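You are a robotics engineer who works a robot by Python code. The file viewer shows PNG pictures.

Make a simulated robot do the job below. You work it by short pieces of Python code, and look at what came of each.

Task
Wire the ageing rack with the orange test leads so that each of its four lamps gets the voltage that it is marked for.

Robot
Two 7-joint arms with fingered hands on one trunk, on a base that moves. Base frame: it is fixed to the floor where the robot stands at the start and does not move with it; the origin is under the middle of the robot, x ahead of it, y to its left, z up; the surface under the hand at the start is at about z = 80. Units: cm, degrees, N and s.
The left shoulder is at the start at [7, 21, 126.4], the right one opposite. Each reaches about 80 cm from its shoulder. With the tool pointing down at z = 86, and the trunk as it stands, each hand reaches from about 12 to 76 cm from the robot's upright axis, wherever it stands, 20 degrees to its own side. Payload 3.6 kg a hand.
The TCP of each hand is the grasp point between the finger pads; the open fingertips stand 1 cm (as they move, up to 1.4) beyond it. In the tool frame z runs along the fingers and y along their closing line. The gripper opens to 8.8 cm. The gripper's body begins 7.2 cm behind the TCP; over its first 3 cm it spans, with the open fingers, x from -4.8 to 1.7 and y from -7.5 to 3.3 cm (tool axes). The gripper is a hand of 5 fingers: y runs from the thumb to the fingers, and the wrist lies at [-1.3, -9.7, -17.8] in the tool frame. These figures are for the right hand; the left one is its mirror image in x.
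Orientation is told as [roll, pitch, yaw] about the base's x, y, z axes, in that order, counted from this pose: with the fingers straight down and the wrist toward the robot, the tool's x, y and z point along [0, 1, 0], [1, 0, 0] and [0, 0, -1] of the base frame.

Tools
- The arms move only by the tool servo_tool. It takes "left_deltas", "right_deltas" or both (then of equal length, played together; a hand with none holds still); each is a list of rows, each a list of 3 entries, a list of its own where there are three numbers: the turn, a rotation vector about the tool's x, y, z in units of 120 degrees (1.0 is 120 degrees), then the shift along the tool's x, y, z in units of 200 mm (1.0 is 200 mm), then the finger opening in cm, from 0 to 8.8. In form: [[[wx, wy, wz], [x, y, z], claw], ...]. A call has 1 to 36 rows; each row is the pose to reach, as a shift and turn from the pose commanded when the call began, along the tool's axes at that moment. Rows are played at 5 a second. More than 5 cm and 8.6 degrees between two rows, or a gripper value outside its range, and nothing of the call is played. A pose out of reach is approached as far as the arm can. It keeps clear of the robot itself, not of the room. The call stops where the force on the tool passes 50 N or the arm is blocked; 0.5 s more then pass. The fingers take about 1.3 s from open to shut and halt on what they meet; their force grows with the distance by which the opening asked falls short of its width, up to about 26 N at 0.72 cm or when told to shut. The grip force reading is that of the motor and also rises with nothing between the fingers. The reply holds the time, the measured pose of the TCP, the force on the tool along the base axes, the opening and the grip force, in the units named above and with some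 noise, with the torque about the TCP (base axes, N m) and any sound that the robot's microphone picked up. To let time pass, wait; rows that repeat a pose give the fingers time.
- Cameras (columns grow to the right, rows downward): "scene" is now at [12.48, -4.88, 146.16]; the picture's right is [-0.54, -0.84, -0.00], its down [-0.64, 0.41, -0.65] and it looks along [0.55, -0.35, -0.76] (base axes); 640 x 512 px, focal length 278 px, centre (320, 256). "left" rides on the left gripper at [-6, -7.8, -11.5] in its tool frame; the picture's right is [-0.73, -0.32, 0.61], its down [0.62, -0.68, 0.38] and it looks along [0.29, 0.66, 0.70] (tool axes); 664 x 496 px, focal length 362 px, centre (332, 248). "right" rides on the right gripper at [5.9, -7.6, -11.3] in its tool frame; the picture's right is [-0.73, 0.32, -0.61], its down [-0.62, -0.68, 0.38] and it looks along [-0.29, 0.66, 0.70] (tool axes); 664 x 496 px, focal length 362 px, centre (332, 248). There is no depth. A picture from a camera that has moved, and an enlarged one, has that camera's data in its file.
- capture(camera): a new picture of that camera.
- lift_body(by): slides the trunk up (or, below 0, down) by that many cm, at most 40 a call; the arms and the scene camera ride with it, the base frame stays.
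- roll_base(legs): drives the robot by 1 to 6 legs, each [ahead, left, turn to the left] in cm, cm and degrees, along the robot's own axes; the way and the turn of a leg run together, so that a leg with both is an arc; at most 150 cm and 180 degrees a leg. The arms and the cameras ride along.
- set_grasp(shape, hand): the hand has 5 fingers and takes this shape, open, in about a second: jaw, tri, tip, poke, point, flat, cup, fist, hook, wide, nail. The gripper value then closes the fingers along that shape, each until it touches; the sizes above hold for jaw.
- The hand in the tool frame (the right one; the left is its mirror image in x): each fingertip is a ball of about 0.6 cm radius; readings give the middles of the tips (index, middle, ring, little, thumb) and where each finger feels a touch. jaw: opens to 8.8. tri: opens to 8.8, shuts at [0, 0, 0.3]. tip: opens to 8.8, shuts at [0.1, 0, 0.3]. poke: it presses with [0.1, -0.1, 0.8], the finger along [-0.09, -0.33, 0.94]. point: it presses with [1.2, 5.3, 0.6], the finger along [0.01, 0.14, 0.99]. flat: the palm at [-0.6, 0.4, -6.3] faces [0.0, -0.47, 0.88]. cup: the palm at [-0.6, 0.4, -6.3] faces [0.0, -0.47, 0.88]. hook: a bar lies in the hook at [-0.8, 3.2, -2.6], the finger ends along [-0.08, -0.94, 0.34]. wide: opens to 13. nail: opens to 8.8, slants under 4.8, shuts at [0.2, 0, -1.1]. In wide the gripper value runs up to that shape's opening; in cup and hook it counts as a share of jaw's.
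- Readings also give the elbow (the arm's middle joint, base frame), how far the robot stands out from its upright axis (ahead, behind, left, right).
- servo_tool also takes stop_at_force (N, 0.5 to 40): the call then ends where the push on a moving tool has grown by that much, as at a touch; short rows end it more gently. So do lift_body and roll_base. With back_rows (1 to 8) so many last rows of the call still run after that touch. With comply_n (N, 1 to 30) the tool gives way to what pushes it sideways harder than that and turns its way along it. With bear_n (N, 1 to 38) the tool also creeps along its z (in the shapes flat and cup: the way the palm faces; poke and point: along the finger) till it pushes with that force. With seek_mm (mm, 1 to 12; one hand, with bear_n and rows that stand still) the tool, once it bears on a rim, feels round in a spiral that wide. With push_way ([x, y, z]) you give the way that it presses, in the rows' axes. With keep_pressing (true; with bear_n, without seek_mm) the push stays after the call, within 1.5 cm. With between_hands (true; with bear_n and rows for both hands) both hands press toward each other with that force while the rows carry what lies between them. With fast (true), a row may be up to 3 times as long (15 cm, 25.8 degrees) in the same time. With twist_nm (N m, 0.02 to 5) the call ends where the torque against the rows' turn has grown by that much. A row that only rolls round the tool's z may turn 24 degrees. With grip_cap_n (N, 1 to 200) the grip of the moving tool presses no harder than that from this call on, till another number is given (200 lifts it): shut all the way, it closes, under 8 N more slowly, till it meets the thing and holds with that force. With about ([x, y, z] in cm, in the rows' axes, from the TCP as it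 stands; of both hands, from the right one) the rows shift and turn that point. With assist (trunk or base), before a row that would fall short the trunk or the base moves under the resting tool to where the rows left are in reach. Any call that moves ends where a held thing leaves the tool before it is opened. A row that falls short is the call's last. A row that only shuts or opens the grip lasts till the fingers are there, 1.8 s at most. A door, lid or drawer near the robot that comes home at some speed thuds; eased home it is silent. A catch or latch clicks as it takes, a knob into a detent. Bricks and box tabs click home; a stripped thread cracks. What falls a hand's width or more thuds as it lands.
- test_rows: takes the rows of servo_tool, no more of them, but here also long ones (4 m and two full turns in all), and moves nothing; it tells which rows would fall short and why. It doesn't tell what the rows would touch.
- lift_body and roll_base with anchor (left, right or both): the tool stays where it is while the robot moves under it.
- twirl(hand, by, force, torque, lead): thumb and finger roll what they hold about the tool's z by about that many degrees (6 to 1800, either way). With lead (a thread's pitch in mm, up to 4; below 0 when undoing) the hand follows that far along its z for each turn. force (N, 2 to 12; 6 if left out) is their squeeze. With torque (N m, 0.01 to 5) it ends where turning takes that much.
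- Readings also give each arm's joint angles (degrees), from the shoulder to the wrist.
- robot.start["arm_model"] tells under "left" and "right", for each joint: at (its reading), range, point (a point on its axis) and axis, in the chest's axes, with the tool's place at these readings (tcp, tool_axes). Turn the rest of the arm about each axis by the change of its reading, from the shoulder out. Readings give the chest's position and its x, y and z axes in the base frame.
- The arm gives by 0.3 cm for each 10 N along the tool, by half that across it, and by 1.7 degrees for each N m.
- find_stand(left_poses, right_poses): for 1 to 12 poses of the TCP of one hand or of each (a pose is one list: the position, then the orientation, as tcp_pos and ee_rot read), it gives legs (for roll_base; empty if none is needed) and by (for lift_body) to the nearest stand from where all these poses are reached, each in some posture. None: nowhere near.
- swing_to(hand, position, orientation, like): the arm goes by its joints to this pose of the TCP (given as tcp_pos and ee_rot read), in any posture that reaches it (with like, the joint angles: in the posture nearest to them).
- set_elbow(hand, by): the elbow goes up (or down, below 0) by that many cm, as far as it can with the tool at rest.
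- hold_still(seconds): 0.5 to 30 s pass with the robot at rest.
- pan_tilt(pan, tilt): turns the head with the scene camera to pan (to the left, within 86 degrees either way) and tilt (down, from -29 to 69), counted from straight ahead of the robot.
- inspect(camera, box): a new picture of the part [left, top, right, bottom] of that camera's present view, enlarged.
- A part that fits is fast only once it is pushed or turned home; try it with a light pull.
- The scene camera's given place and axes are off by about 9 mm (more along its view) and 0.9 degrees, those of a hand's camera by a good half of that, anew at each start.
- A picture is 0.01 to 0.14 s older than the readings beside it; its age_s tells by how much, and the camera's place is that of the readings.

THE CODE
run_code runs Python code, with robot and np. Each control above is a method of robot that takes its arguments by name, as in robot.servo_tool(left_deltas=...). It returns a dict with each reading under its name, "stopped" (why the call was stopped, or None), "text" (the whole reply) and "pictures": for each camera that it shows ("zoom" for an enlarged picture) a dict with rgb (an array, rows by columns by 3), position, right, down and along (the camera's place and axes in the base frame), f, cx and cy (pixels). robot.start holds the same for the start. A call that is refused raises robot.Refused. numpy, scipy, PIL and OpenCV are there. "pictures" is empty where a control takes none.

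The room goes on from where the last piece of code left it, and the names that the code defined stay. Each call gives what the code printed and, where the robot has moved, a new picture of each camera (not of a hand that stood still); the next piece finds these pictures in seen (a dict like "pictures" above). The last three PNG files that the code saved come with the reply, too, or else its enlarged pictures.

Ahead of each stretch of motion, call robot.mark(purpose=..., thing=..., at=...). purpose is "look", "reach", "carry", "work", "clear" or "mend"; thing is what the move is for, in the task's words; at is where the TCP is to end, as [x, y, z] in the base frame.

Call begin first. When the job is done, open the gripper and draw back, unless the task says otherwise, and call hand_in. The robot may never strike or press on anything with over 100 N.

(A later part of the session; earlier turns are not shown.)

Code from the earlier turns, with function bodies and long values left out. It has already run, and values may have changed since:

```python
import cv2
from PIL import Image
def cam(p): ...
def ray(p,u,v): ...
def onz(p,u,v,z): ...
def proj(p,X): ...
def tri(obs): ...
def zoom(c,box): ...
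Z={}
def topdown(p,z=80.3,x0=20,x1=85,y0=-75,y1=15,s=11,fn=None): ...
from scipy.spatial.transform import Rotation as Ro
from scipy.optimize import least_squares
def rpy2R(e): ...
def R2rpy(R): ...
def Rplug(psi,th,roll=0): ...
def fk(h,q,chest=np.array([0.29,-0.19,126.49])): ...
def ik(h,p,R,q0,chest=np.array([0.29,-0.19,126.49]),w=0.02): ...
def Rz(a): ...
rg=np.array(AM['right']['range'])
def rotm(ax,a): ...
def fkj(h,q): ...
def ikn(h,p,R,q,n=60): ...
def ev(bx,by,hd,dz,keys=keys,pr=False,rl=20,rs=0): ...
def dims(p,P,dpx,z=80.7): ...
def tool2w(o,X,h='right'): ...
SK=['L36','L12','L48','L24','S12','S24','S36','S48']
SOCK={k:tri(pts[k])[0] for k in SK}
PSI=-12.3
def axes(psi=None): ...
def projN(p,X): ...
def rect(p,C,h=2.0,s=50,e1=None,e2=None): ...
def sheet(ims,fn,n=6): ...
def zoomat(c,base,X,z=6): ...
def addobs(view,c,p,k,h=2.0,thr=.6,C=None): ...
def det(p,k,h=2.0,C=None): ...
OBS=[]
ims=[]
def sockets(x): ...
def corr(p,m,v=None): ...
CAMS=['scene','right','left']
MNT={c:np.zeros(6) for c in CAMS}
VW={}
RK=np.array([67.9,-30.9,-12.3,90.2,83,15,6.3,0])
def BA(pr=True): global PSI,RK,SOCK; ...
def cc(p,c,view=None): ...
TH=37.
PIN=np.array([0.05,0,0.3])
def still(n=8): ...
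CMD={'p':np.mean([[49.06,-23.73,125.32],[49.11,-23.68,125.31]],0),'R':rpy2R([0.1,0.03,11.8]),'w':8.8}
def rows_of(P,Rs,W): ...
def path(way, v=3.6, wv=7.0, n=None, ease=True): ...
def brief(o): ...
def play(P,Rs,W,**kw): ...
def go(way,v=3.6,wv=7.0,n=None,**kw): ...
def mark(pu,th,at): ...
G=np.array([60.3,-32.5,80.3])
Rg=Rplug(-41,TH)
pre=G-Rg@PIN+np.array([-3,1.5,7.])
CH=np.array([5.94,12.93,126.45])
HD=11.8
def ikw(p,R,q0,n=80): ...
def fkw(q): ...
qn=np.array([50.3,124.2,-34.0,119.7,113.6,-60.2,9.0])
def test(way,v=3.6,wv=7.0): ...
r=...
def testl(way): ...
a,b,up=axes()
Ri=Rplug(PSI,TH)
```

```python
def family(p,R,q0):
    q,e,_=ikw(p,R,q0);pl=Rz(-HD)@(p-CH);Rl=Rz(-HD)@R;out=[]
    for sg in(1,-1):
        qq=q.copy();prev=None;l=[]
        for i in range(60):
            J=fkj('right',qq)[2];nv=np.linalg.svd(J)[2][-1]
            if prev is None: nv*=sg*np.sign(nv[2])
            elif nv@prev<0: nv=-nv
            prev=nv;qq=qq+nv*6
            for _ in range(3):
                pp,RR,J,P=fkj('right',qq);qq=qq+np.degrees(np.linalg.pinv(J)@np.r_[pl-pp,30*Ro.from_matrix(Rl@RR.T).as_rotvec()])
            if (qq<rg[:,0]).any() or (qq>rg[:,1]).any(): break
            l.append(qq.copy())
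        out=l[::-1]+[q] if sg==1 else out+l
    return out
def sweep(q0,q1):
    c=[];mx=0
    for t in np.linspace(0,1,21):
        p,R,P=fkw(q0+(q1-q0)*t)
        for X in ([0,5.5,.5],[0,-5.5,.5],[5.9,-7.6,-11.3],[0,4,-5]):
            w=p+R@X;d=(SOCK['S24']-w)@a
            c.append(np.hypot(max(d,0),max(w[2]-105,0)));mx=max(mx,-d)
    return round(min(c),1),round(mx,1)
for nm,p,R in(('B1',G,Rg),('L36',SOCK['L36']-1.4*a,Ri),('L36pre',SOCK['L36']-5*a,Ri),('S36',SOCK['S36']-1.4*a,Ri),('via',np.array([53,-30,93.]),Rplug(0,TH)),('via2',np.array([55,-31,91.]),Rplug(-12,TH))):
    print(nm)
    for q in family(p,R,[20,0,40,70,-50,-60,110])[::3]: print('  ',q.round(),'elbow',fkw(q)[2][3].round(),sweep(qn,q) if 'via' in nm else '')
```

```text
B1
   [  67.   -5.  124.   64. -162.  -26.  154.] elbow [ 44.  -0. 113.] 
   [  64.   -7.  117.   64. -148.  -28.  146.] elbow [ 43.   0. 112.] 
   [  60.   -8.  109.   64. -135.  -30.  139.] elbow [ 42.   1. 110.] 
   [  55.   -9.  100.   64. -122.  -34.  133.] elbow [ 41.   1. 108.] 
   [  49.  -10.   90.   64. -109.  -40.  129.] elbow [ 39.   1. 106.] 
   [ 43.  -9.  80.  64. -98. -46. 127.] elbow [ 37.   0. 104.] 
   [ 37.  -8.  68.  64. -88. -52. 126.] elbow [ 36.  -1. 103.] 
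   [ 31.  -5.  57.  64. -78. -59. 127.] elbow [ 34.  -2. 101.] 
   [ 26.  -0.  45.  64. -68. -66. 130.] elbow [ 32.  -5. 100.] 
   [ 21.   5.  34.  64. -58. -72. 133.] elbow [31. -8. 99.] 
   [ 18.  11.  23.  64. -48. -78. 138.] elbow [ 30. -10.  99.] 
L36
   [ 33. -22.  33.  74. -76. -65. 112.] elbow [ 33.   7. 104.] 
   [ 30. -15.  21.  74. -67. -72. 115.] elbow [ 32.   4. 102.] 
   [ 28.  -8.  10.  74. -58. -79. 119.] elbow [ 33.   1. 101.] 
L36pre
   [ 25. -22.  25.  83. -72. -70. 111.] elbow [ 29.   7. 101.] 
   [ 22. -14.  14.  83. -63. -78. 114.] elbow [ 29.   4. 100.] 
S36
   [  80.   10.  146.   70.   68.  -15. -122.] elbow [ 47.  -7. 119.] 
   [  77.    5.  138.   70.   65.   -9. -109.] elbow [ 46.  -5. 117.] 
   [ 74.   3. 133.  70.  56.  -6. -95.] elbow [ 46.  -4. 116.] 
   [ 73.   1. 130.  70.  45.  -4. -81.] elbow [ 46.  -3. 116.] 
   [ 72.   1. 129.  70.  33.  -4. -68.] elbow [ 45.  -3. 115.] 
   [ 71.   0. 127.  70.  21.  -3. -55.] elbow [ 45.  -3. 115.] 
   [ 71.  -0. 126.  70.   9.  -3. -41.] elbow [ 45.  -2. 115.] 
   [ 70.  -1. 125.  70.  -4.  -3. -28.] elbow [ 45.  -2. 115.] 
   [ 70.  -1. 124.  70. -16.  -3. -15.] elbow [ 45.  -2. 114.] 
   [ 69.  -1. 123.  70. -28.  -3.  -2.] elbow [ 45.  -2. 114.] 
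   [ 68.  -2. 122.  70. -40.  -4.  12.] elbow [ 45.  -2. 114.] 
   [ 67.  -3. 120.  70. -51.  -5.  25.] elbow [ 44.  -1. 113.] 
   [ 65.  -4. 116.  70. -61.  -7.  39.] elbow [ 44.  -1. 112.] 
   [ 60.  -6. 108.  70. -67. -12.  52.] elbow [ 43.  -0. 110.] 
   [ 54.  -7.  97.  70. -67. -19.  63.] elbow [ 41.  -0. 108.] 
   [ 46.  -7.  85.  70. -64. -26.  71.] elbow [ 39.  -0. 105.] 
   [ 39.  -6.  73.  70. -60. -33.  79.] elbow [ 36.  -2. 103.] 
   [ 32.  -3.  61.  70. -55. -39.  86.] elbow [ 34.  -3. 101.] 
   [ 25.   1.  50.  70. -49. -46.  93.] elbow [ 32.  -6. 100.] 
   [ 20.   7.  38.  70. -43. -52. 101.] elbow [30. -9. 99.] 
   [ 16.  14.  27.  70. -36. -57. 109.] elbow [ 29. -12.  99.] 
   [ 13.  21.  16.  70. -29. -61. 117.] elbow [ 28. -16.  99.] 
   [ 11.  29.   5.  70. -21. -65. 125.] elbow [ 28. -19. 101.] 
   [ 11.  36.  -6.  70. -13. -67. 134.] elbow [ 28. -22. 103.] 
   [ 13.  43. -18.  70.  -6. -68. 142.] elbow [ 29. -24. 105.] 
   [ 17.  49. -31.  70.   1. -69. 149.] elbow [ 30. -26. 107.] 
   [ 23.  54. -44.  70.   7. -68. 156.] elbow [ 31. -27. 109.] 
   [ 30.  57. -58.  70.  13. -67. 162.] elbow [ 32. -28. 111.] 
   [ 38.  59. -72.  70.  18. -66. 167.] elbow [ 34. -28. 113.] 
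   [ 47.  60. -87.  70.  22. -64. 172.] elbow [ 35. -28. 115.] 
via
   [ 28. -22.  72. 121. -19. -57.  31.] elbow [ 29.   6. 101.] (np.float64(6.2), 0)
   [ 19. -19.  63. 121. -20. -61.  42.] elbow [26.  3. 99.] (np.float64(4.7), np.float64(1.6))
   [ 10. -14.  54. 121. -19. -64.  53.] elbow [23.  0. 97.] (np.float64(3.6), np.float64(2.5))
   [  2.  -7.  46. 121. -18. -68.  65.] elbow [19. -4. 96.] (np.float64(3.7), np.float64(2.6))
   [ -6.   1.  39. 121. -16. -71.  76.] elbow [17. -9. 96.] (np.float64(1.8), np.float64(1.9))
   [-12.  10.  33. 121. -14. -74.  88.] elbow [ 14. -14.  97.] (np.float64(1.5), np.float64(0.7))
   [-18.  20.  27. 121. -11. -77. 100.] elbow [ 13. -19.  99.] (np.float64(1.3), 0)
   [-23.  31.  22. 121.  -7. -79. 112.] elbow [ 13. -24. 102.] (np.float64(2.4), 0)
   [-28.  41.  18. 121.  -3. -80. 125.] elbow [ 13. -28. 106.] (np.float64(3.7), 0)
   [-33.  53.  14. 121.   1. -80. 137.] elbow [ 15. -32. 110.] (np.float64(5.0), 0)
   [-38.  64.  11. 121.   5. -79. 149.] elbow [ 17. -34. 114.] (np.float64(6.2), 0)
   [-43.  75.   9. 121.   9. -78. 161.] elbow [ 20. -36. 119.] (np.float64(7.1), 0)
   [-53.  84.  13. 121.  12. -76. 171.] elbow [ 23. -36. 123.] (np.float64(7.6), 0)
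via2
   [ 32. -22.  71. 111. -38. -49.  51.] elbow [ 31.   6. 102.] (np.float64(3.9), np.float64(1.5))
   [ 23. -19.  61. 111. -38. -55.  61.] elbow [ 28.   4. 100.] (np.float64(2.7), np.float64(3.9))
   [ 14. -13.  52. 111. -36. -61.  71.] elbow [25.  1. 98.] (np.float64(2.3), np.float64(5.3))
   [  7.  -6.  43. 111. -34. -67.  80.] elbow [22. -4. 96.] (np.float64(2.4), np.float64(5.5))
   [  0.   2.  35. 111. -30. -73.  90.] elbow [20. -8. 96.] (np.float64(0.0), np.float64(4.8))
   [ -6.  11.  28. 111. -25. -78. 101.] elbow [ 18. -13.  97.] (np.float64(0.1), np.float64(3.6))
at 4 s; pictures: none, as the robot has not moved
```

```python
for p,psi,th in (([50,-29,96.],50,30),([50,-30,95.],30,30),([48,-30,95.],30,37),([51,-31,95.],40,25),([50,-30,95.],15,25)):
    print(p,psi,th)
    for q in family(np.array(p),Rplug(psi,th),[-20,20,30,110,30,-55,60])[::4]: print('  ',q.round(),'elbow',fkw(q)[2][3].round(),[float(x) for x in sweep(qn,q)])
```

```text
[50, -29, 96.0] 50 30
   [-11.  12.  56. 120.  38. -80.  22.] elbow [ 15. -16.  97.] [6.2, 0.0]
   [-24.  22.  50. 120.  43. -70.  34.] elbow [ 10. -21. 100.] [6.1, 0.0]
   [-36.  32.  46. 120.  46. -58.  47.] elbow [  8. -26. 105.] [6.5, 0.0]
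   [-49.  42.  45. 120.  46. -47.  60.] elbow [  7. -31. 111.] [7.2, 0.0]
   [-63.  52.  46. 120.  43. -38.  75.] elbow [  8. -34. 117.] [7.6, 0.0]
[50, -30, 95.0] 30 30
   [  1.  -1.  59. 125.  14. -80.  25.] elbow [19. -7. 96.] [5.7, 0.0]
   [-11.   7.  51. 125.  18. -76.  41.] elbow [ 14. -13.  97.] [4.9, 0.0]
   [-23.  18.  44. 125.  21. -71.  57.] elbow [ 10. -19.  99.] [4.7, 0.0]
   [-34.  29.  40. 125.  23. -65.  73.] elbow [  8. -25. 104.] [5.3, 0.0]
   [-45.  41.  38. 125.  22. -59.  89.] elbow [  7. -30. 109.] [6.4, 0.0]
   [-58.  52.  39. 125.  20. -53. 106.] elbow [  9. -34. 115.] [7.1, 0.0]
[48, -30, 95.0] 30 37
   [  5.  -7.  70. 126.  22. -80.  16.] elbow [20. -4. 96.] [7.6, 0.0]
   [ -8.  -1.  61. 126.  26. -74.  31.] elbow [14. -9. 96.] [7.3, 0.0]
   [-21.   7.  53. 126.  28. -67.  46.] elbow [  9. -14.  98.] [6.0, 0.0]
   [-32.  17.  47. 126.  28. -59.  61.] elbow [  6. -20. 101.] [6.0, 0.0]
   [-44.  28.  42. 126.  26. -52.  78.] elbow [  4. -25. 106.] [6.6, 0.0]
   [-54.  38.  41. 126.  21. -46.  95.] elbow [  4. -30. 111.] [7.3, 0.0]
   [-65.  47.  41. 126.  14. -42. 113.] elbow [  5. -33. 116.] [7.5, 0.0]
[51, -31, 95.0] 40 25
   [ -7.  11.  53. 119.  23. -81.  28.] elbow [ 17. -14.  97.] [4.7, 0.0]
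   [-19.  21.  47. 119.  28. -74.  42.] elbow [ 13. -20.  99.] [4.1, 0.0]
   [-31.  32.  42. 119.  32. -66.  57.] elbow [ 10. -26. 104.] [4.5, 0.0]
   [-43.  43.  40. 119.  33. -57.  72.] elbow [  9. -31. 110.] [5.4, 0.0]
   [-56.  54.  42. 119.  32. -50.  87.] elbow [ 10. -34. 115.] [6.1, 0.0]
[50, -30, 95.0] 15 25
   [-65.  68.  38. 126.  19. -71. 133.] elbow [ 15. -36. 120.] [8.8, 0.0]
   [-50.  58.  31. 126.  17. -75. 120.] elbow [ 13. -34. 115.] [8.1, 0.0]
   [-38.  45.  30. 126.  13. -79. 105.] elbow [ 11. -30. 109.] [6.8, 0.0]
at 4 s; pictures: none, as the robot has not moved
```

```python
p=np.array([47.5,-30,96.]);R=Rplug(30,TH)
fam=family(p,R,[-20,20,30,110,30,-55,60]);q=min(fam,key=lambda q:abs(q[1]-17));print(q,sweep(qn,q))
mark('reach','orange test lead (36 V), first plug',p)
o=robot.swing_to(hand='right',position=[float(x) for x in p],orientation=[float(x) for x in R2rpy(R)],like=[float(x) for x in q]);brief(o)
CMD.update(p=p,R=R);print(o['right_elbow'],o['chest position'])
test([(pre,Rg,3.4)])
P,Rs,W=path([(pre,Rg,3.4)]);w=list(zip(P,Rs,W))
testl(w+[(G,Rg,3),(G+[-2,0,7],Rg,0),(SOCK['L36']-6*a,Ri,0),(SOCK['L36']-1.4*a,Ri,0),(SOCK['L36']-8*a,Ri,0),(np.array([55.5,-37.6,88]),Rg,3),(np.array([55.5,-37.6,80]),Rg,3),(SOCK['S36']-5*a,Ri,0),(SOCK['S36']-1.4*a,Ri,0)])
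```

```text
[-33.26  17.29  47.95 127.83  29.38 -60.62  61.58] (np.float64(6.7), 0)
t 7.4 stop: None | tcp [47.55, -30.11, 95.91] [37.0, 0.0, -59.9] F [-0.1, -0.2, 0.5] M [0.03, -0.01, 0.03] w 8.28 g 0.1 q [-31.9, 16.0, 48.9, 128.0, 29.8, -61.4, 59.4]
[5.56, -19.02, 100.93] [5.92, 13.03, 126.53]
14 rows: every row is in reach
right hand would fall short: row 17, 19, 20 (row 17: the arm would meet the robot's body; short by 5.4 cm and 6.0 degrees; another posture of the arm reaches the last pose; with assist the robot looks for a place from which the rows are in reach)
at 7 s; pictures: scene, right
```

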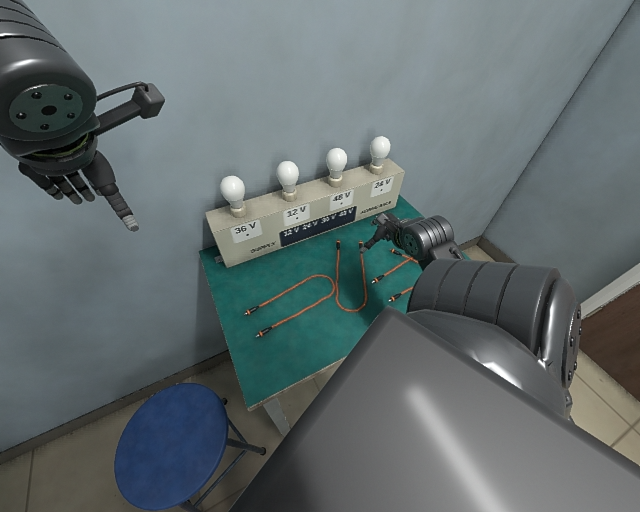

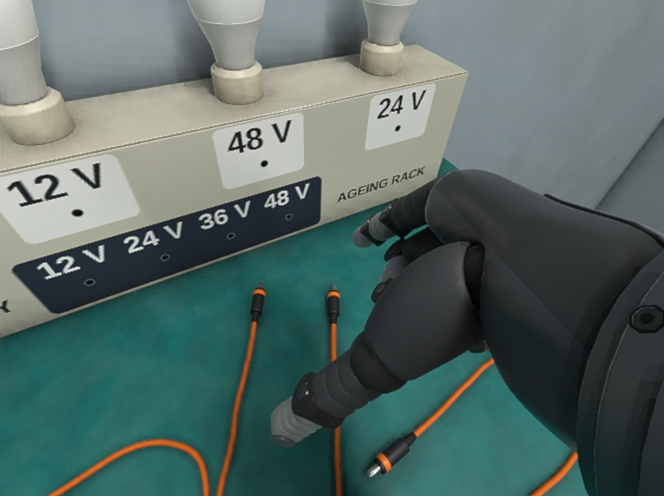

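```python
VN=[1]
def look(keys=SK,h=1.0,fit=True,fn='s.png',thr=.7):
    global ims
    VN[0]+=1;v='r%d'%VN[0];base=robot.capture(camera='right')['pictures']['right'];ims=[]
    bc=cc(base,'right')
    for k in keys:
        if (SOCK[k]-bc['position'])@bc['along']<3: continue
        p=zoomat('right',bc,SOCK[k],4)
        if p is None: continue
        uv,sc_,im=det(cc(p,'right'),k,h);ims.append(im)
        if sc_>thr: OBS.append(dict(view=v,cam='right',p={a_:b_ for a_,b_ in p.items() if a_!='rgb'},k=k,uv=uv))
    if ims and fn: sheet(ims,fn,8)
    if fit: BA()
    return v,base
v2,base2=look(h=1.6)
bc=cc(base2,'right',v2)
Z['B1a']=zoomat('right',bc,[60.2,-32.5,80.3]);Z['B2a']=zoomat('right',bc,[55.5,-37.6,80.3]);Z['C1a']=zoomat('right',bc,[43.4,-32.9,80.3])
sheet([Z['B1a']['rgb'],Z['B2a']['rgb']],'a.png');Image.fromarray(Z['C1a']['rgb']).save('b.png')
```

```text
rack [ 67.54 -30.68 -11.68  90.    82.73  14.97   6.38  -0.  ] sd [0.19 0.12 0.14 0.31 0.32 0.04 0.02 0.01]
mounts {'scene': array([-0.89,  0.67,  0.15, -0.07,  0.71,  0.26]), 'right': array([-0.38,  0.24, -0.99, -0.12, -0.14,  0.12]), 'left': array([ 0.12, -0.32, -0.03, -0.11, -0.06,  0.06])} sd right [0.11 0.12 0.3  0.1  0.1  0.11]
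res rms 0.005 max 0.013 [] cost 11.8 46
at 7 s; pictures: s.png, a.png, b.png
```

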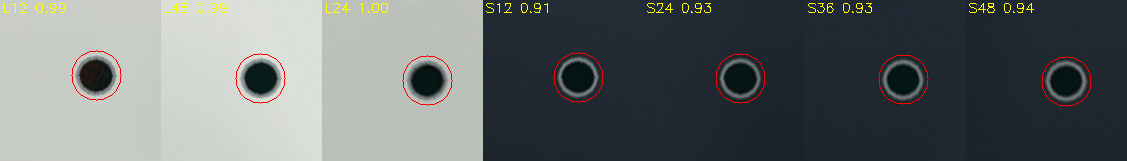

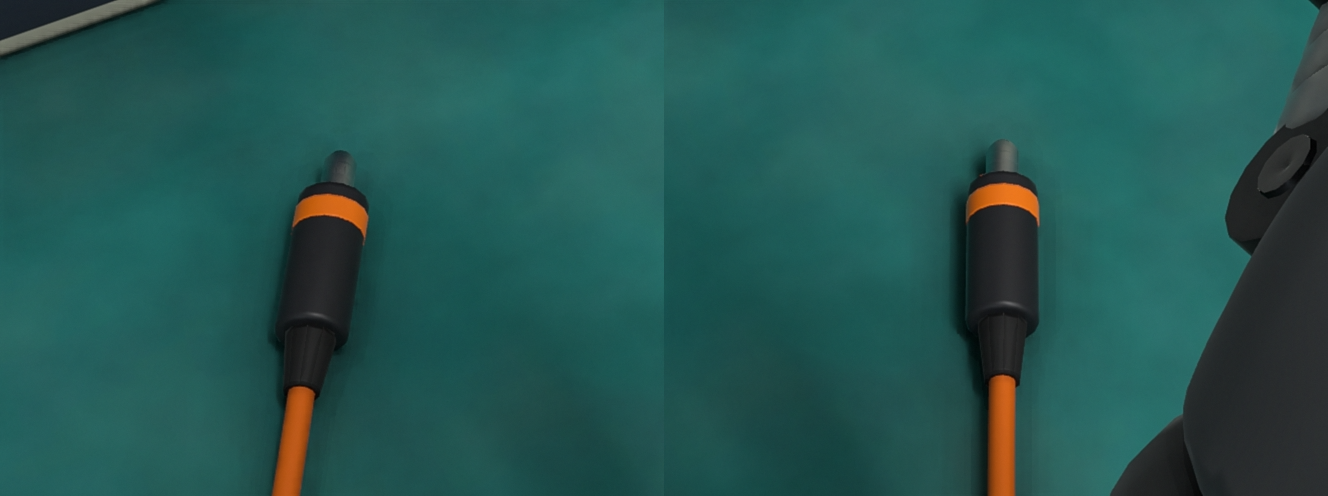

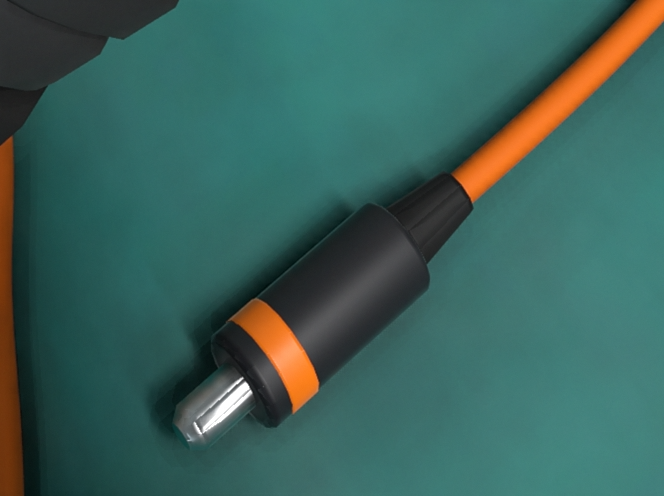

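```python
from scipy.ndimage import map_coordinates, gaussian_filter
DM=dict(r=0.58,s1=-0.25,s2=-0.65,L=2.5,s3=-3.5,rc=0.21,rr=0.28,pin=1.0,rp=0.27)
def dirv(psi,pit): 
    psi,pit=np.radians([psi,pit]);return np.array([np.cos(psi)*np.cos(pit),np.sin(psi)*np.cos(pit),np.sin(pit)])
def samples(p,F,d,D):
    c=p['position']-F;e1=c-(c@d)*d;h=np.linalg.norm(e1);e1/=h;e2=np.cross(d,e1);X=[];N=[];K=[]
    r=D['r'];al=np.arccos(r/h)
    for s,sg in((D['s1'],-1),(D['s2'],1)):
        for t in np.radians(np.linspace(-70,70,11)): X.append(F+s*d+r*(np.cos(t)*e1+np.sin(t)*e2));N.append(sg*d);K.append(0)
    for sg in(1,-1):
        n=np.cos(al)*e1+sg*np.sin(al)*e2
        for s in np.linspace(D['s1']-.07,D['s2']+.07,4): X.append(F+s*d+r*n);N.append(-n);K.append(1)
        for s in np.linspace(D['s2']-.15,-D['L']+.25,8): X.append(F+s*d+r*n);N.append(n);K.append(2)
        for s in(D['s3']-.12,D['s3']-.25): X.append(F+s*d+sg*D['rc']*e2);N.append(-sg*e2);K.append(4)
    w=np.clip(.5+((c-D['s3']*d)@d)/h*3,0,1);rj=D['rc']*(1-w)+D['rr']*w
    for t in np.radians([-35,-17,0,17,35]): X.append(F+D['s3']*d+rj*(np.cos(t)*e1+np.sin(t)*e2));N.append(-d);K.append(3)
    return np.array(X),np.array(N),np.array(K)
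def feats(p):
    im=p['rgb'].astype('f4');O=np.clip((im[...,0]-im[...,2])/(im.sum(2)+60)*3,0,1)
    Gn=np.clip((im[...,1]-im[...,0])/(im.sum(2)+30)*6,-.05,.8)+np.clip(im.mean(2)-70,0,80)/120*(O<.15)
    return gaussian_filter(O,1.2),gaussian_filter(Gn,1.2)
def edges(p,ft,F,d,D,k):
    X,N,K=samples(p,F,d,D);u=np.stack(projN(p,X),1);n=np.stack(projN(p,X+.01*N),1)-u;n/=np.linalg.norm(n,axis=1)[:,None]
    t=np.arange(-k,k+.1,.5);out=[]
    for i in range(len(X)):
        q=u[i]+t[:,None]*n[i]-.5;v=map_coordinates(ft[1] if K[i]==2 else ft[0],[q[:,1],q[:,0]],order=1,mode='nearest')
        g=np.gradient(v,.5);j=(g*(1-.3*(t/k)**2)).argmax()
        lo=max(0,j-5);w=np.clip(g[lo:j+6]-.4*g[j],0,9)+1e-9
        out.append((u[i]+n[i]*(t[lo:j+6]@w/w.sum()),g[j]>(.025 if K[i]==2 else .04) and 1<j<len(t)-2))
    return np.array([o[0] for o in out]),n,np.array([o[1] for o in out]),K
def drawplug(p,F,d,D=None,E=None):
    D=D or DM;im=p['rgb'].copy();e1=np.cross(d,[0,0,1.]);e1/=np.linalg.norm(e1);e2=np.cross(d,e1);t=np.linspace(0,6.2832,40)[:,None]
    for s,r in((0,D['r']),(-D['L'],D['r']),(D['s3'],D['rr']),(D['pin']-.15,D['rp']),(D['pin'],.03),(0,D['rp'])):
        cv2.polylines(im,[(np.stack(projN(p,F+s*d+r*(np.cos(t)*e1+np.sin(t)*e2)),1)*8-4).astype('i4')],True,(255,255,0),1,cv2.LINE_AA,3)
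    for u in np.stack(projN(p,samples(p,F,d,D)[0]),1): cv2.circle(im,(int(u[0]),int(u[1])),1,(0,255,255),-1)
    if E is not None:
        for u in E[0][E[2]]: cv2.circle(im,(int(u[0]),int(u[1])),1,(255,0,255),-1)
    return im
def fitplug(ps,x0,prior=None,free=(),ks=(30,20,12,7,4,4),use=(0,1,2,3,4)):
    # x = front centre xyz, heading, pitch
    fts=[feats(p) for p in ps];D=dict(DM);x=np.r_[x0,[D[k] for k in free]]
    for k in ks:
        D.update(zip(free,x[5:]));Es=[edges(p,ft,x[:3],dirv(*x[3:5]),D,k) for p,ft in zip(ps,fts)]
        def f(y):
            DD=dict(D);DD.update(zip(free,y[5:]));r=[]
            for p,(e,n,ok,K) in zip(ps,Es):
                u=np.stack(projN(p,samples(p,y[:3],dirv(*y[3:5]),DD)[0]),1);r+=list((((u-e)*n).sum(1)*np.where(K==2,.5,1)*np.where(K==4,.5,1))[ok&np.isin(K,use)])
            if prior: r+=list(prior(y))
            r+=list((y[:5]-x0)/[3,3,3,30,30])
            return np.array(r)
        s=least_squares(f,x,loss='soft_l1' if k>8 else 'cauchy',f_scale=1.);x=s.x
    D.update(zip(free,x[5:]));sd=np.sqrt(np.diag(np.linalg.inv(s.jac.T@s.jac)))
    print('plug',x,'sd',sd[:5],'n',[int(E[2].sum()) for E in Es],'med',np.median(np.abs(s.fun)).round(2))
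    return x,[drawplug(p,x[:3],dirv(*x[3:5]),D,E) for p,E in zip(ps,Es)]
def ringguess(p,near,z):
    O=feats(p)[0];n,lab,st,ce=cv2.connectedComponentsWithStats((O>.45).astype('u1'));H,W=O.shape;u0=proj(p,near)
    c=[(np.linalg.norm(ce[i]-u0),i) for i in range(1,n) if st[i,4]>60 and st[i,0]>0 and st[i,1]>0 and st[i,0]+st[i,2]<W and st[i,1]+st[i,3]<H]
    i=min(c)[1];o_,d=ray(p,*(ce[i]+.5));return o_+d*(z-o_[2])/d[2],d
def guess(p,near,psi,z=80.35):
    X,dd=ringguess(p,near,z);d=dirv(psi,0);e=-dd-(-dd@d)*d;e/=np.linalg.norm(e)
    X=X+dd*(.46*e[2])/dd[2];return np.r_[X-.46*e+.45*d,psi,0]
allim=[]
for nm,old,near,psi in(('B1a','r3',[61,-33.2,80.3],-41),('B2a','r3',[56.3,-38.5,80.3],-41),('C1a','r2',[43.4,-32,80.3],85)):
    p1=cc(Z[nm],'right',v2);p0=cc(Z[old],'right','r0');x0=guess(p1,near,psi)
    x,im=fitplug([p1],x0,prior=lambda y:[(y[2]-80.35)/.02,y[4]/.3])
    x,im=fitplug([p1,p0],x,free=('r','s2','s3','rc'),ks=(15,8,4,4));allim+=im
sheet(allim,'a.png',2)
```

```text
plug [ 60.96 -33.04  80.35 -41.3    0.06] sd [0.02 0.01 0.02 0.32 0.26] n [46] med 0.75
plug [ 61.2  -33.14  80.13 -40.67   1.7    0.54  -0.72  -3.54   0.2 ] sd [0.02 0.01 0.03 0.45 0.94] n [52, 55] med 0.39
plug [ 56.27 -38.39  80.35 -41.49   0.11] sd [0.01 0.01 0.02 0.33 0.3 ] n [47] med 0.79
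plug [ 56.45 -38.55  80.08 -41.14   1.11   0.56  -0.72  -3.54   0.2 ] sd [0.01 0.01 0.03 0.3  0.94] n [47, 55] med 0.41
plug [ 43.16 -31.05  80.35  85.33   0.09] sd [0.01 0.01 0.02 0.26 0.26] n [49] med 0.61
plug [ 43.19 -31.15  80.02  85.06  -0.72   0.57  -0.69  -3.52   0.2 ] sd [0.01 0.01 0.03 0.28 0.68] n [50, 55] med 0.32
at 7 s; pictures: a.png
```

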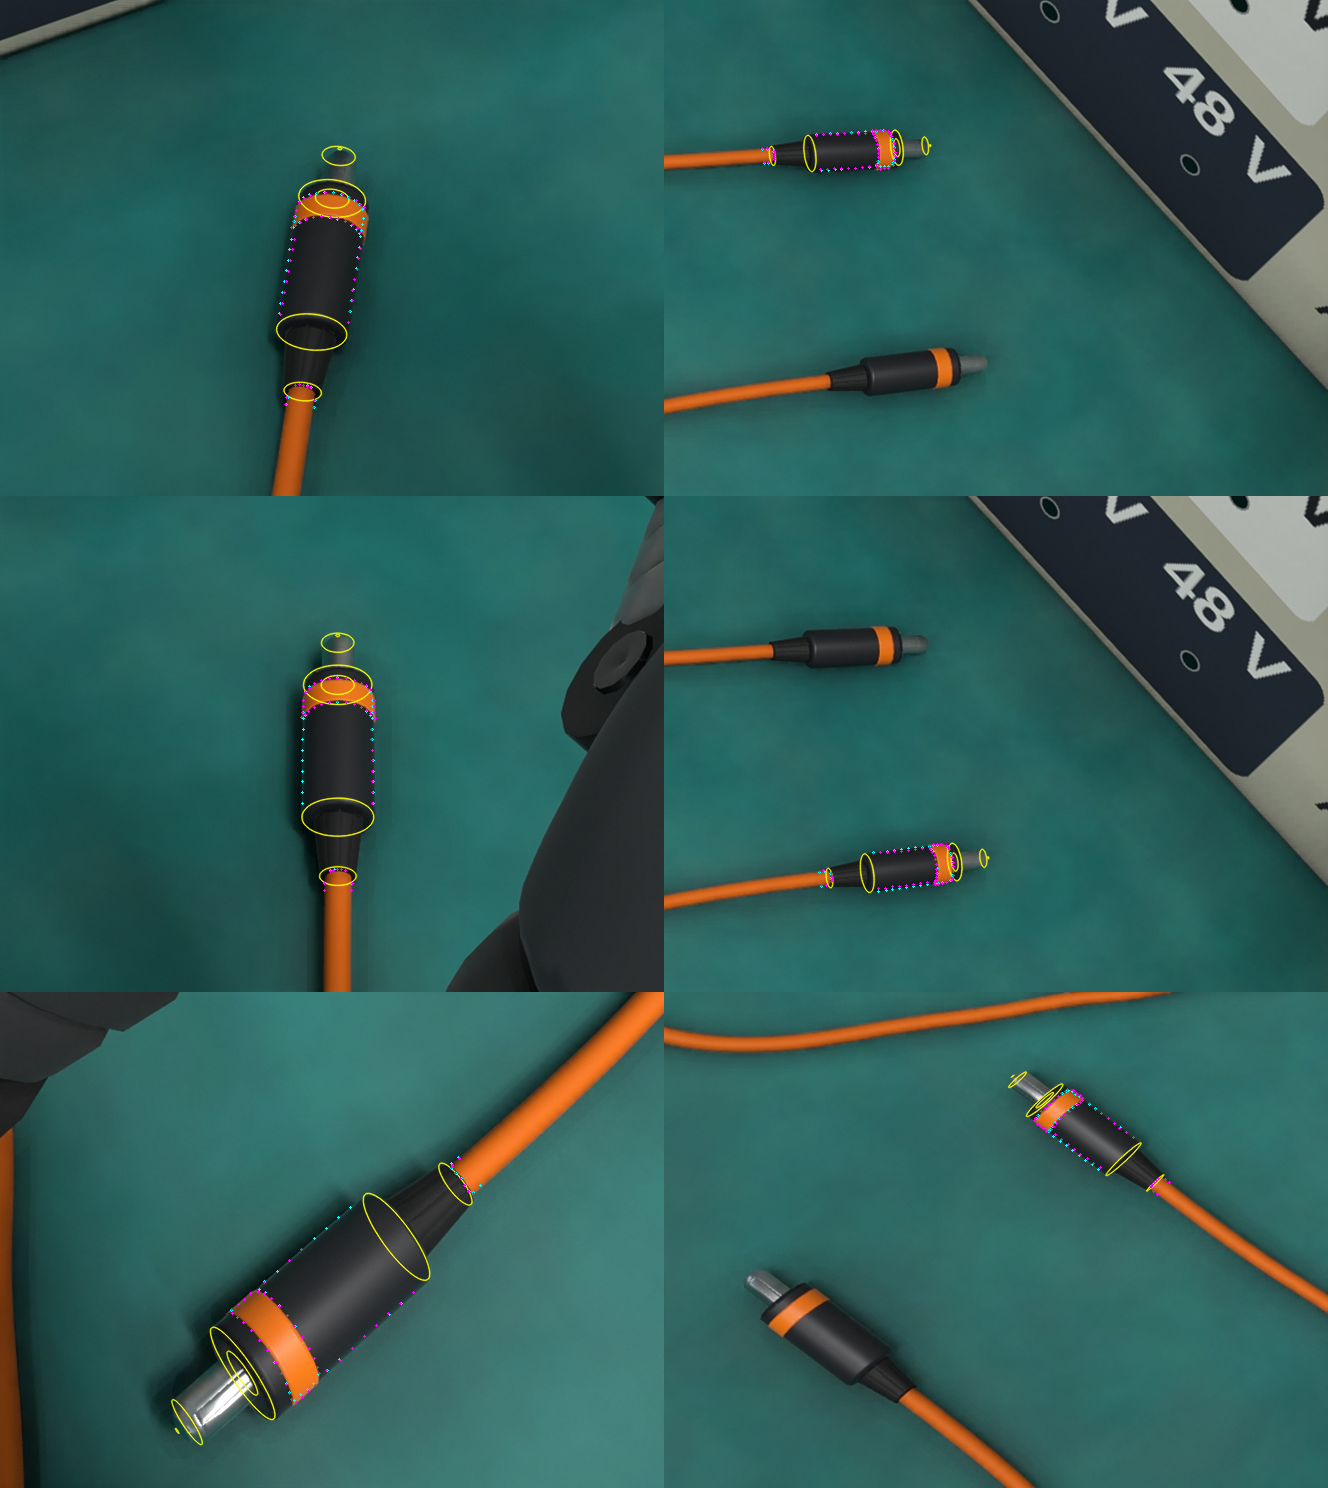

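```python
DM.update(r=.565,s2=-.70,s3=-3.53,rc=.2,pin=.95)
GB=1.45
F=np.array([61.2,-33.14,80.1]);psi=-41;Rg=Rplug(psi,TH);G=F-GB*dirv(psi,0)
pre=G-Rg@PIN+np.array([0,0,4.5])-1.5*dirv(psi,0)
test([(pre,Rg,3.4)])
mark('reach','orange test lead (36 V), first plug',G)
o=go([(pre,Rg,3.4)]);print(o['right_fingertips'],o['right_elbow'])
v3,base3=look()
bc=cc(base3,'right',v3)
Z['B1b']=zoomat('right',bc,G)
Z['ft']=zoom('right',[270,230,420,380])
p=cc(Z['ft'],'right');im=p['rgb'].copy()
for t in (o['right_fingertips'][0],o['right_fingertips'][4]):
    X=tool2w(o,t);u=proj(p,X);cv2.circle(im,(int(u[0]),int(u[1])),int(.6*p['f']/((X-p['position'])@p['along'])),(255,0,0),1)
sheet([im,Z['B1b']['rgb']],'a.png')
```

```text
14 rows: every row is in reach
t 11.4 stop: None | tcp [58.79, -30.96, 84.77] [36.9, -0.2, -130.8] F [0.4, -0.5, -0.2] M [-0.01, -0.01, -0.03] w 3.28 g 0.0 q [19.5, -1.9, 37.5, 81.4, -60.1, -76.6, 121.9]
   >> right joints allow a turn about the tool's z of: [200.0, -180.0]
[[-0.06, 2.31, 0.22], [-0.75, -0.29, -3.98], [-2.1, -0.63, -4.55], [-3.04, -0.74, -5.21], [-0.03, -2.41, 0.36]] [29.1, -4.68, 98.44]
rack [ 67.4  -30.64 -11.71  90.17  82.89  14.96   6.38  -0.  ] sd [0.08 0.08 0.14 0.19 0.2  0.03 0.01 0.01]
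mounts {'scene': array([-0.87,  0.63, -0.01, -0.1 ,  0.73,  0.27]), 'right': array([-0.35,  0.21, -1.17, -0.15, -0.14,  0.15]), 'left': array([ 0.05, -0.29, -0.18, -0.11, -0.05,  0.08])} sd right [0.09 0.11 0.17 0.09 0.1  0.11]
res rms 0.005 max 0.014 [] cost 12.5 48
at 11 s; pictures: scene, right, s.png, a.png
```

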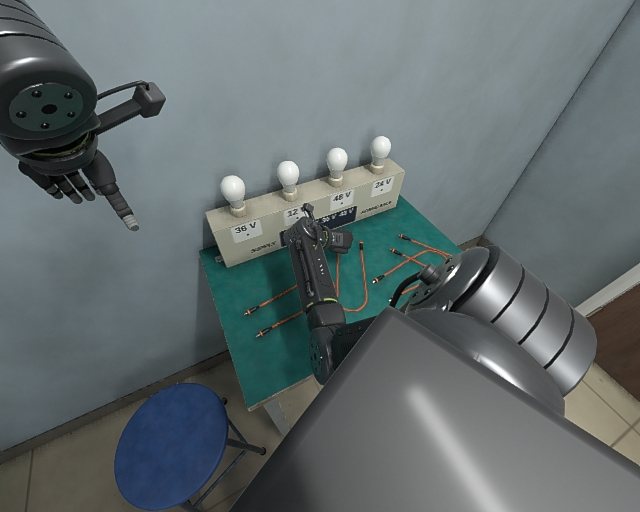

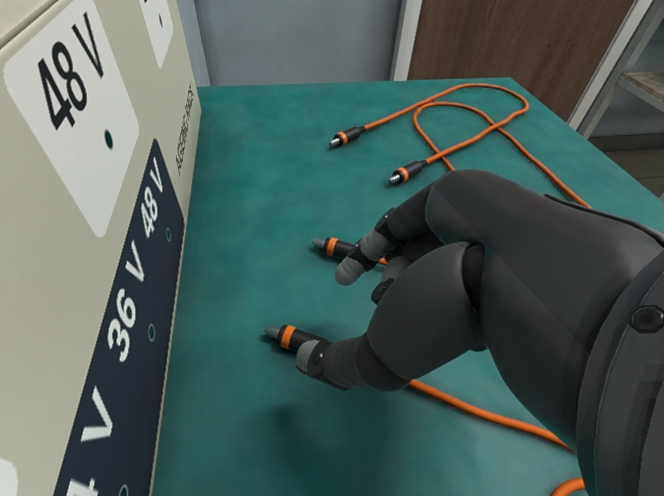

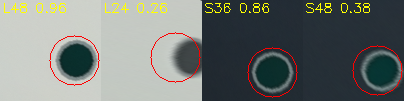

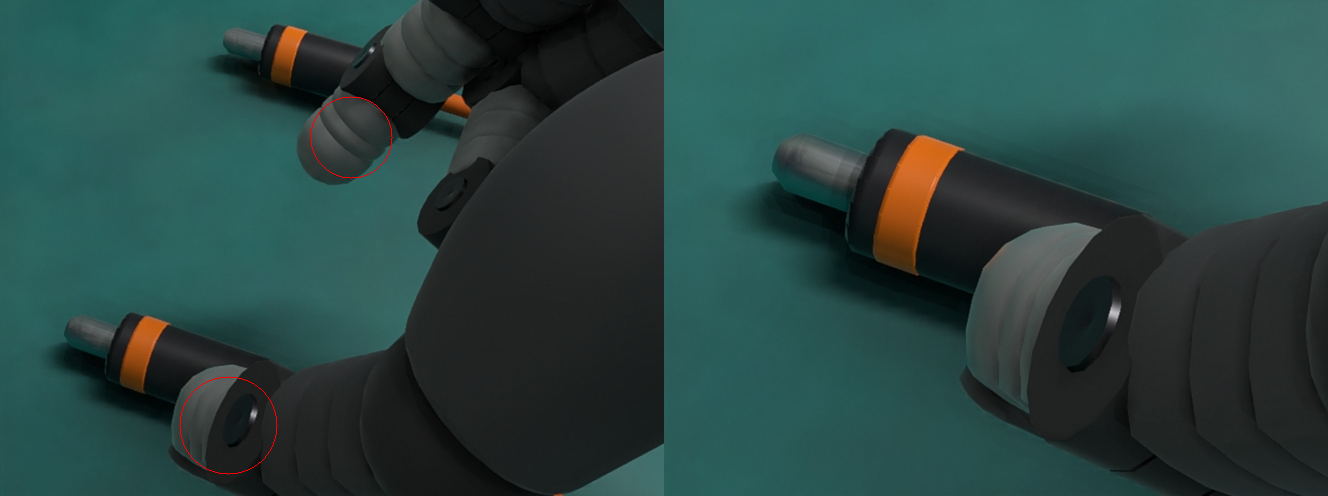

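```python
import inspect as _i
def BA(pr=True):
    global RK,SOCK,PSI
    views=sorted({o['view'] for o in OBS});vi={v:i for i,v in enumerate(views)};first={}
    for o in OBS: first.setdefault(o['view'],o)
    x0=np.r_[RK,np.concatenate([MNT[c] for c in CAMS]),np.concatenate([VW.get(v,np.zeros(6)) for v in views])]
    ov=np.array([vi[o['view']] for o in OBS]);ok=np.array([SK.index(o['k']) for o in OBS]);ff=np.array([o['p']['f'] for o in OBS])
    mu=np.array([[(o['uv'][0]-o['p']['cx'])/o['p']['f'],(o['uv'][1]-o['p']['cy'])/o['p']['f']] for o in OBS])
    Rv=Ro.from_matrix([np.stack([first[v]['p'][a_] for a_ in('right','down','along')],1) for v in views]);Pv=np.array([first[v]['p']['position'] for v in views]);cv_=np.array([CAMS.index(first[v]['cam']) for v in views])
    def f(x,det_=False):
        S=sockets(x);SS=np.array([S[k] for k in SK]);M=x[8:26].reshape(3,6);V=x[26:].reshape(-1,6)
        pos=Pv+Rv.apply(M[cv_,:3])+V[:,:3];RR=Ro.from_rotvec(np.radians(V[:,3:]))*Rv*Ro.from_rotvec(np.radians(M[cv_,3:]))
        q=RR[ov].inv().apply(SS[ok]-pos[ov]);e=q[:,:2]/q[:,2:]-mu
        if det_: return e*q[:,2:]
        return np.r_[(e/np.hypot(.5/ff,.008/q[:,2])[:,None]).ravel(),(M/np.array([[.6,.6,1.,.6,.6,.6],[.35,.35,.8,.33,.33,.33],[.35,.35,.8,.33,.33,.33]])).ravel(),(V/np.array([.07,.07,.07,.09,.09,.09])).ravel()]
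    s=least_squares(f,x0,loss='soft_l1',f_scale=2);x=s.x
    RK=x[:8];SOCK=sockets(x);PSI=x[2]
    for i,c in enumerate(CAMS): MNT[c]=x[8+6*i:14+6*i]
    for v in views: VW[v]=x[26+6*vi[v]:32+6*vi[v]]
    sd=np.sqrt(np.diag(np.linalg.inv(s.jac.T@s.jac)))
    if pr:
        e=f(x,True);print('rack',RK[:7],'sd',sd[:5],'| right mount',MNT['right'],'| last view',VW[OBS[-1]['view']]);print('res rms',np.sqrt((e**2).mean()).round(3),'max',np.abs(e).max().round(3),[(OBS[i]['view'],OBS[i]['k']) for i in np.where(np.abs(e).max(1)>.05)[0]],'cost',round(s.cost,1),len(OBS))
OBS=[o_ for o_ in OBS if o_['view']!=v3]
v3,base3=look(h=1.2,thr=.6)
bc=cc(base3,'right',v3)
Z['B2b']=zoomat('right',bc,[55.6,-37.8,80.2])
allim=[];PL={}
for nm,zs,x0 in(('B1',('B1b','B1a'),[61.1,-33.1,80.2,-41,0]),('B2',('B2b','B2a'),[56.3,-38.5,80.2,-41,0])):
    ps=[cc(Z[zs[0]],'right',v3),cc(Z[zs[1]],'right',v2),cc(Z['r3'],'right','r0')]
    x,im=fitplug(ps[1:],np.array(x0),ks=(20,10,5,4))
    x,im=fitplug(ps,x,free=('r','s2','s3'),ks=(20,12,8,4,4));allim+=im[:2];PL[nm]=x[:5]
sheet(allim,'a.png',2)
```

```text
rack [ 67.36 -30.59 -11.65  90.32  83.05  14.95   6.38] sd [0.08 0.08 0.14 0.22 0.22] | right mount [-0.35  0.16 -1.29 -0.13 -0.11  0.12] | last view [ 0.   -0.   -0.    0.02 -0.01 -0.06]
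res rms 0.005 max 0.013 [] cost 8.9 50
plug [ 61.01 -33.05  80.4  -41.24   0.66] sd [0.02 0.01 0.02 0.26 0.32] n [55, 55] med 0.47
plug [ 60.98 -33.04  80.43 -41.3    0.65   0.58  -0.69  -3.51] sd [0.   0.01 0.01 0.23 0.51] n [39, 50, 55] med 0.68
plug [ 56.28 -38.45  80.4  -41.34   0.7 ] sd [0.01 0.01 0.02 0.27 0.33] n [47, 55] med 0.5
plug [ 56.25 -38.44  80.45 -41.58   1.45   0.58  -0.69  -3.49] sd [0.01 0.01 0.01 0.24 0.52] n [37, 47, 55] med 0.5
at 11 s; pictures: s.png, a.png
```

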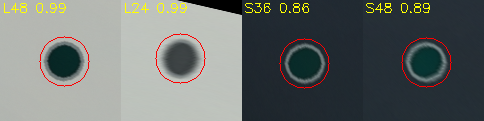

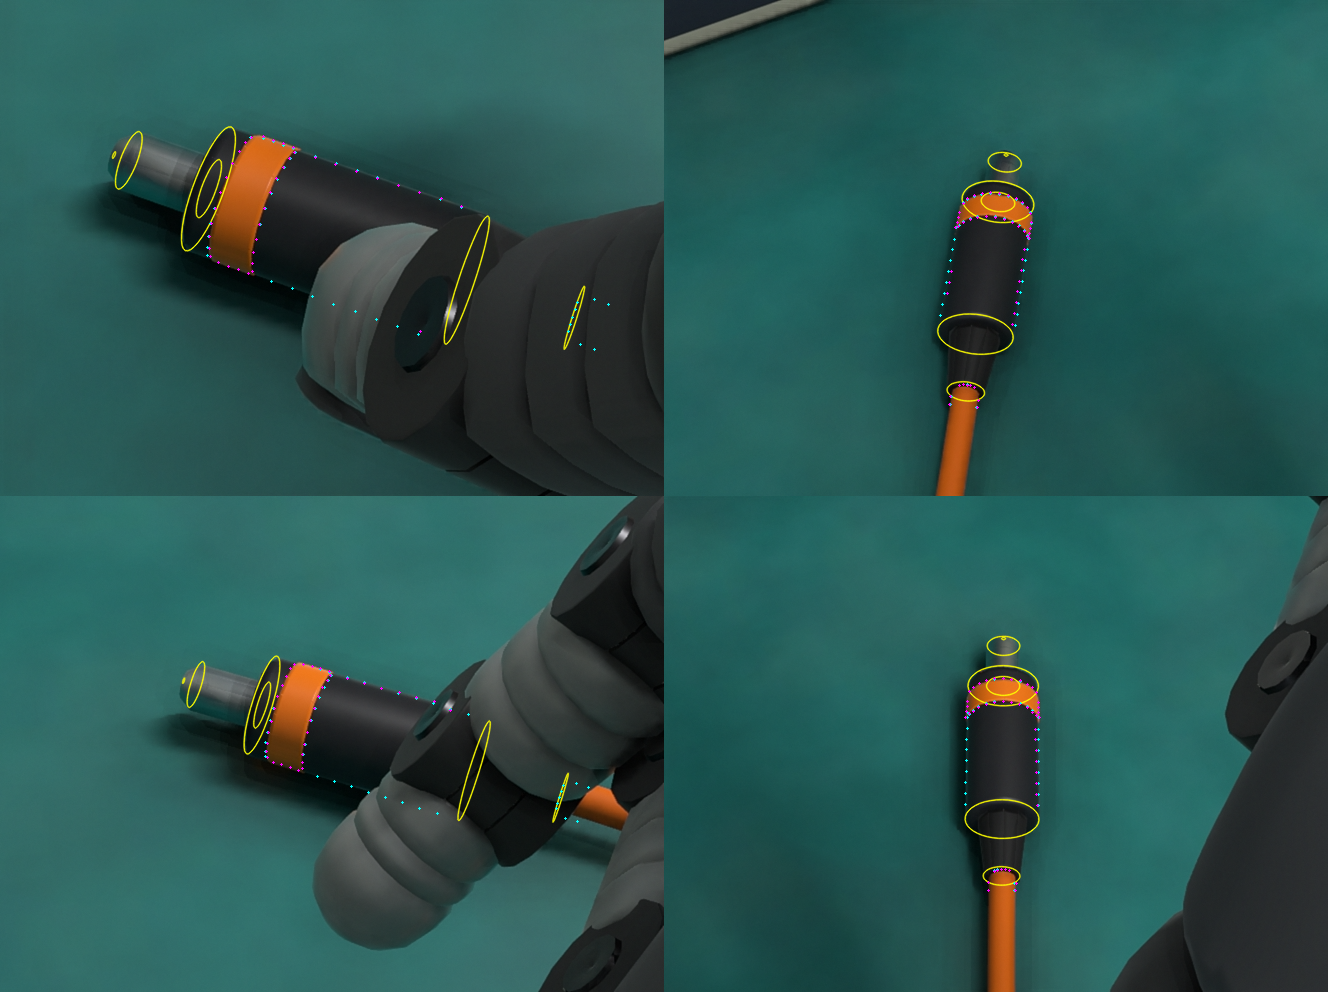

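```python
DM.update(r=.58,s2=-.69,s3=-3.5,pin=1.0)
PIN=np.array([0,-0.04,0.3])
x=PL['B1'];psi=-41.3;Rg=Rplug(psi,TH);G=x[:3]-GB*dirv(psi,0);G[2]=80.5
tg=G-Rg@PIN
P,Rs,W=path([(tg+[0,0,2.2],Rg,3.0),(tg+[0,0,.5],Rg,2.8)],v=1.0)
P=list(P)+[tg+[0,0,.5-.1*i] for i in range(1,9)];Rs=list(Rs)+[Rg]*8;W=list(W)+[2.8]*8
print(tg)
mark('reach','orange test lead (36 V), first plug',tg)
o=play(P,Rs,W,stop_at_force=2.5);print(o['right_fingertips'],[k for k in o if 'touch' in k])
Z['g']=zoom('right',[270,240,400,340])
```

```text
[ 59.72 -31.99  80.74]
t 14.7 stop: stopped in row 12 (right hand): the force on the tool changed by as much as was asked; the commanded pose now lies on the row's line, as far along as the tool got | tcp [59.72, -31.81, 80.94] [36.7, 0.0, -131.4] F [0.7, -0.1, 2.0] M [0.01, -0.03, -0.02] w 2.8 g 0.1 q [21.4, 1.2, 38.0, 69.8, -60.9, -72.3, 129.3]
   >> right joints allow a turn about the tool's z of: [190.0, -360.0]
   >> stopped in row 12 (right hand): the force on the tool changed by as much as was asked; the commanded pose now lies on the row's line, as far along as the tool got
[[0.15, 1.94, 0.32], [-0.75, -0.29, -3.98], [-2.1, -0.63, -4.55], [-3.04, -0.74, -5.21], [0.17, -1.99, 0.28]] ['right_touch']
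at 15 s; pictures: scene, right, 112_zoom.png
```

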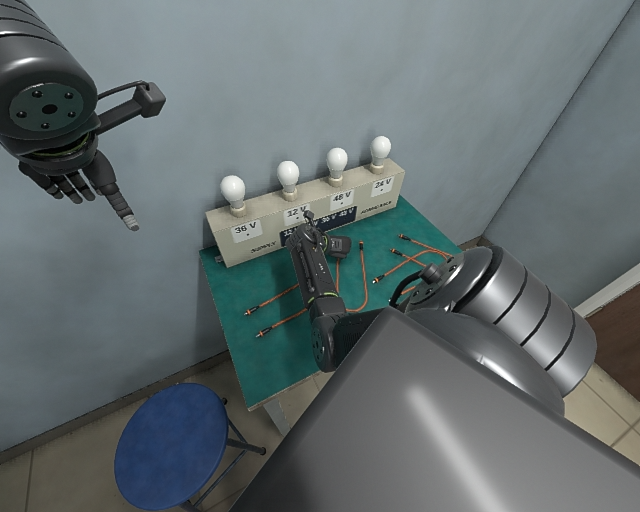

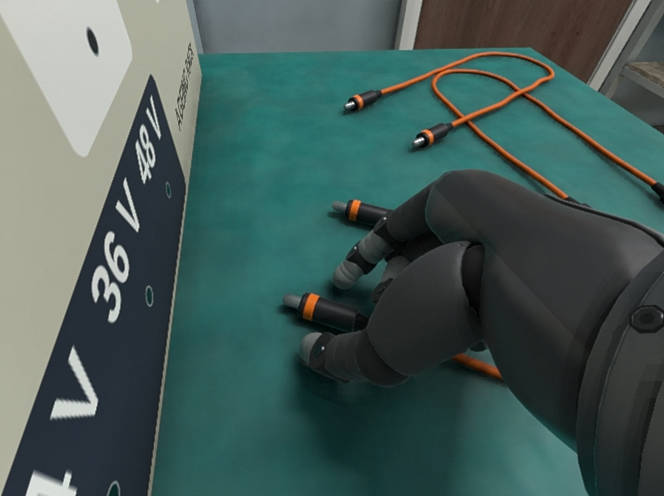

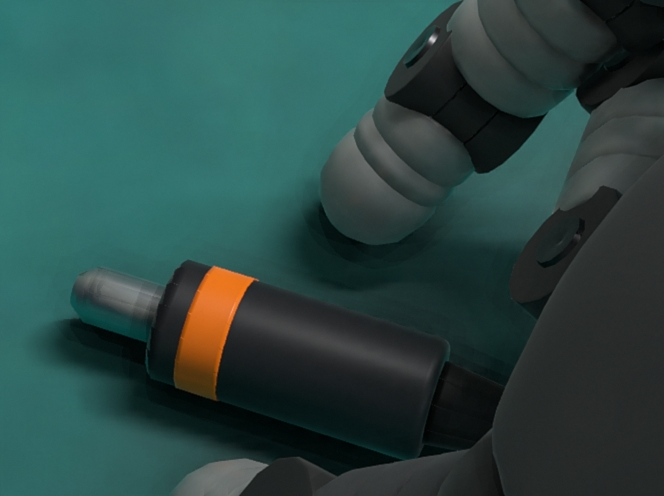

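```python
print(o['right_touch'],len(P));print(np.array(P)[:,2])
# rigid camera pose in the tool frame, from readings
def cam_in_tool(p,o):
    R=rpy2R(o['right_ee_rot']);t=np.array(o['right_tcp_pos'],float)
    return R.T@(p['position']-t),R.T@np.stack([p['right'],p['down'],p['along']],1)
print(cam_in_tool(seen['right'],o)); 
CT=cam_in_tool(seen['right'],o)
def ctool(p):
    q=dict(p);q.update(position=CT[0],right=CT[1][:,0],down=CT[1][:,1],along=CT[1][:,2]);return corr(q,MNT['right'])
RP=Rplug(0,TH)   # tool -> "plug frame": x forward, y left, z up
def cplug(p):
    q=ctool(p);q.update({k:RP@q[k] for k in('position','right','down','along')});return q
p=cplug(Z['g'])
x,im=fitplug([p],guess(p,[1.2,0,-.4],0,z=-.45),prior=lambda y:[y[4]/1.])
sheet(im,'a.png')
for t in o['right_fingertips']: print(RP@t)
v4,base4=look(h=1.0,thr=.6)
```

```text
[None, None, None, None, [-0.4, -2.18, 1.06]] 14
[84.39 83.77 83.11 82.4  81.62 81.24 81.14 81.04 80.94 80.84 80.74 80.64 80.54 80.44]
(array([  5.91,  -7.56, -11.21]), array([[-0.73, -0.62, -0.29],
       [ 0.32, -0.68,  0.66],
       [-0.6 ,  0.38,  0.7 ]]))
plug [ 1.9  -0.24 -1.    0.72 -0.17] sd [0.03 0.07 0.12 0.51 0.8 ] n [38] med 0.31
[ 0.31 -1.94 -0.17]
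[-2.99  0.29  2.73]
[-4.42  0.63  2.37]
[-5.56  0.74  2.33]
[ 0.3   1.99 -0.12]
rack [ 67.41 -30.6  -11.64  90.23  82.95  14.97   6.39] sd [0.07 0.08 0.13 0.21 0.21] | right mount [-0.35  0.17 -1.29 -0.13 -0.1   0.11] | last view [-0.03  0.01  0.1  -0.02  0.02 -0.03]
res rms 0.005 max 0.013 [] cost 10.8 53
at 15 s; pictures: a.png, s.png
```

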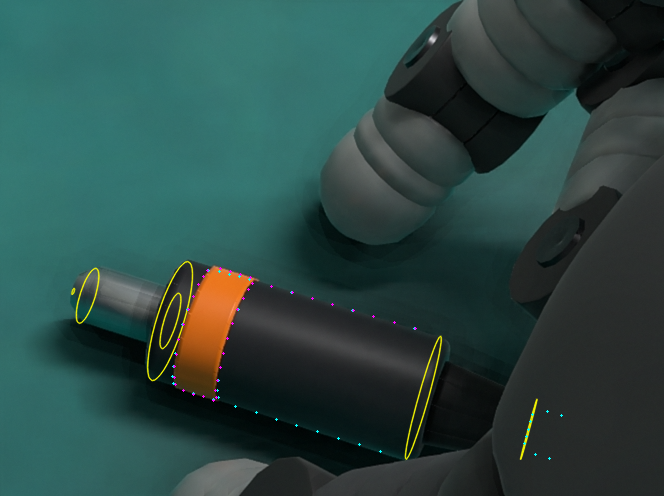

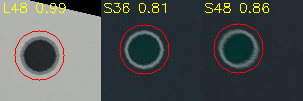

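```python
CMD.update(p=np.array([tg[0],tg[1],80.93]),R=Rg)
mark('reach','orange test lead (36 V), first plug',CMD['p'])
o=play([CMD['p']],[Rg],[0]);print(o['right_fingertips'],o['right_touch'])
for t in o['right_touch']:
    if t: print(RP@t)
Z['g']=zoom('right',[270,250,385,336])
p=cplug(Z['g'])
x,im=fitplug([p],guess(p,[1.2,0,-.4],0,z=-.45),prior=lambda y:[(y[1]+1.4*-np.sin(np.radians(y[3])))/.02])
sheet(im,'a.png')
```

```text
t 15.7 stop: None | tcp [59.73, -31.97, 81.12] [37.0, -0.1, -131.4] F [-0.7, 0.9, 2.6] M [0.03, -0.06, 0.03] w 0.0 g 13.6 q [21.4, 1.2, 38.0, 69.9, -60.9, -72.3, 129.2]
   >> right joints allow a turn about the tool's z of: [190.0, -360.0]
[[0.1, 0.86, 0.5], [-0.75, -0.29, -3.98], [-2.1, -0.63, -4.55], [-3.04, -0.74, -5.21], [0.07, -1.25, 0.36]] [[0.07, 0.53, 0.53], None, None, None, [-0.09, -1.04, 0.73]]
[ 0.37 -0.53 -0.38]
[ 0.37  1.04 -0.64]
plug [ 1.83 -0.05 -0.87 -1.64 -2.76] sd [0.01 0.03 0.04 0.71 0.92] n [35] med 0.58
at 16 s; pictures: scene, right, a.png
```

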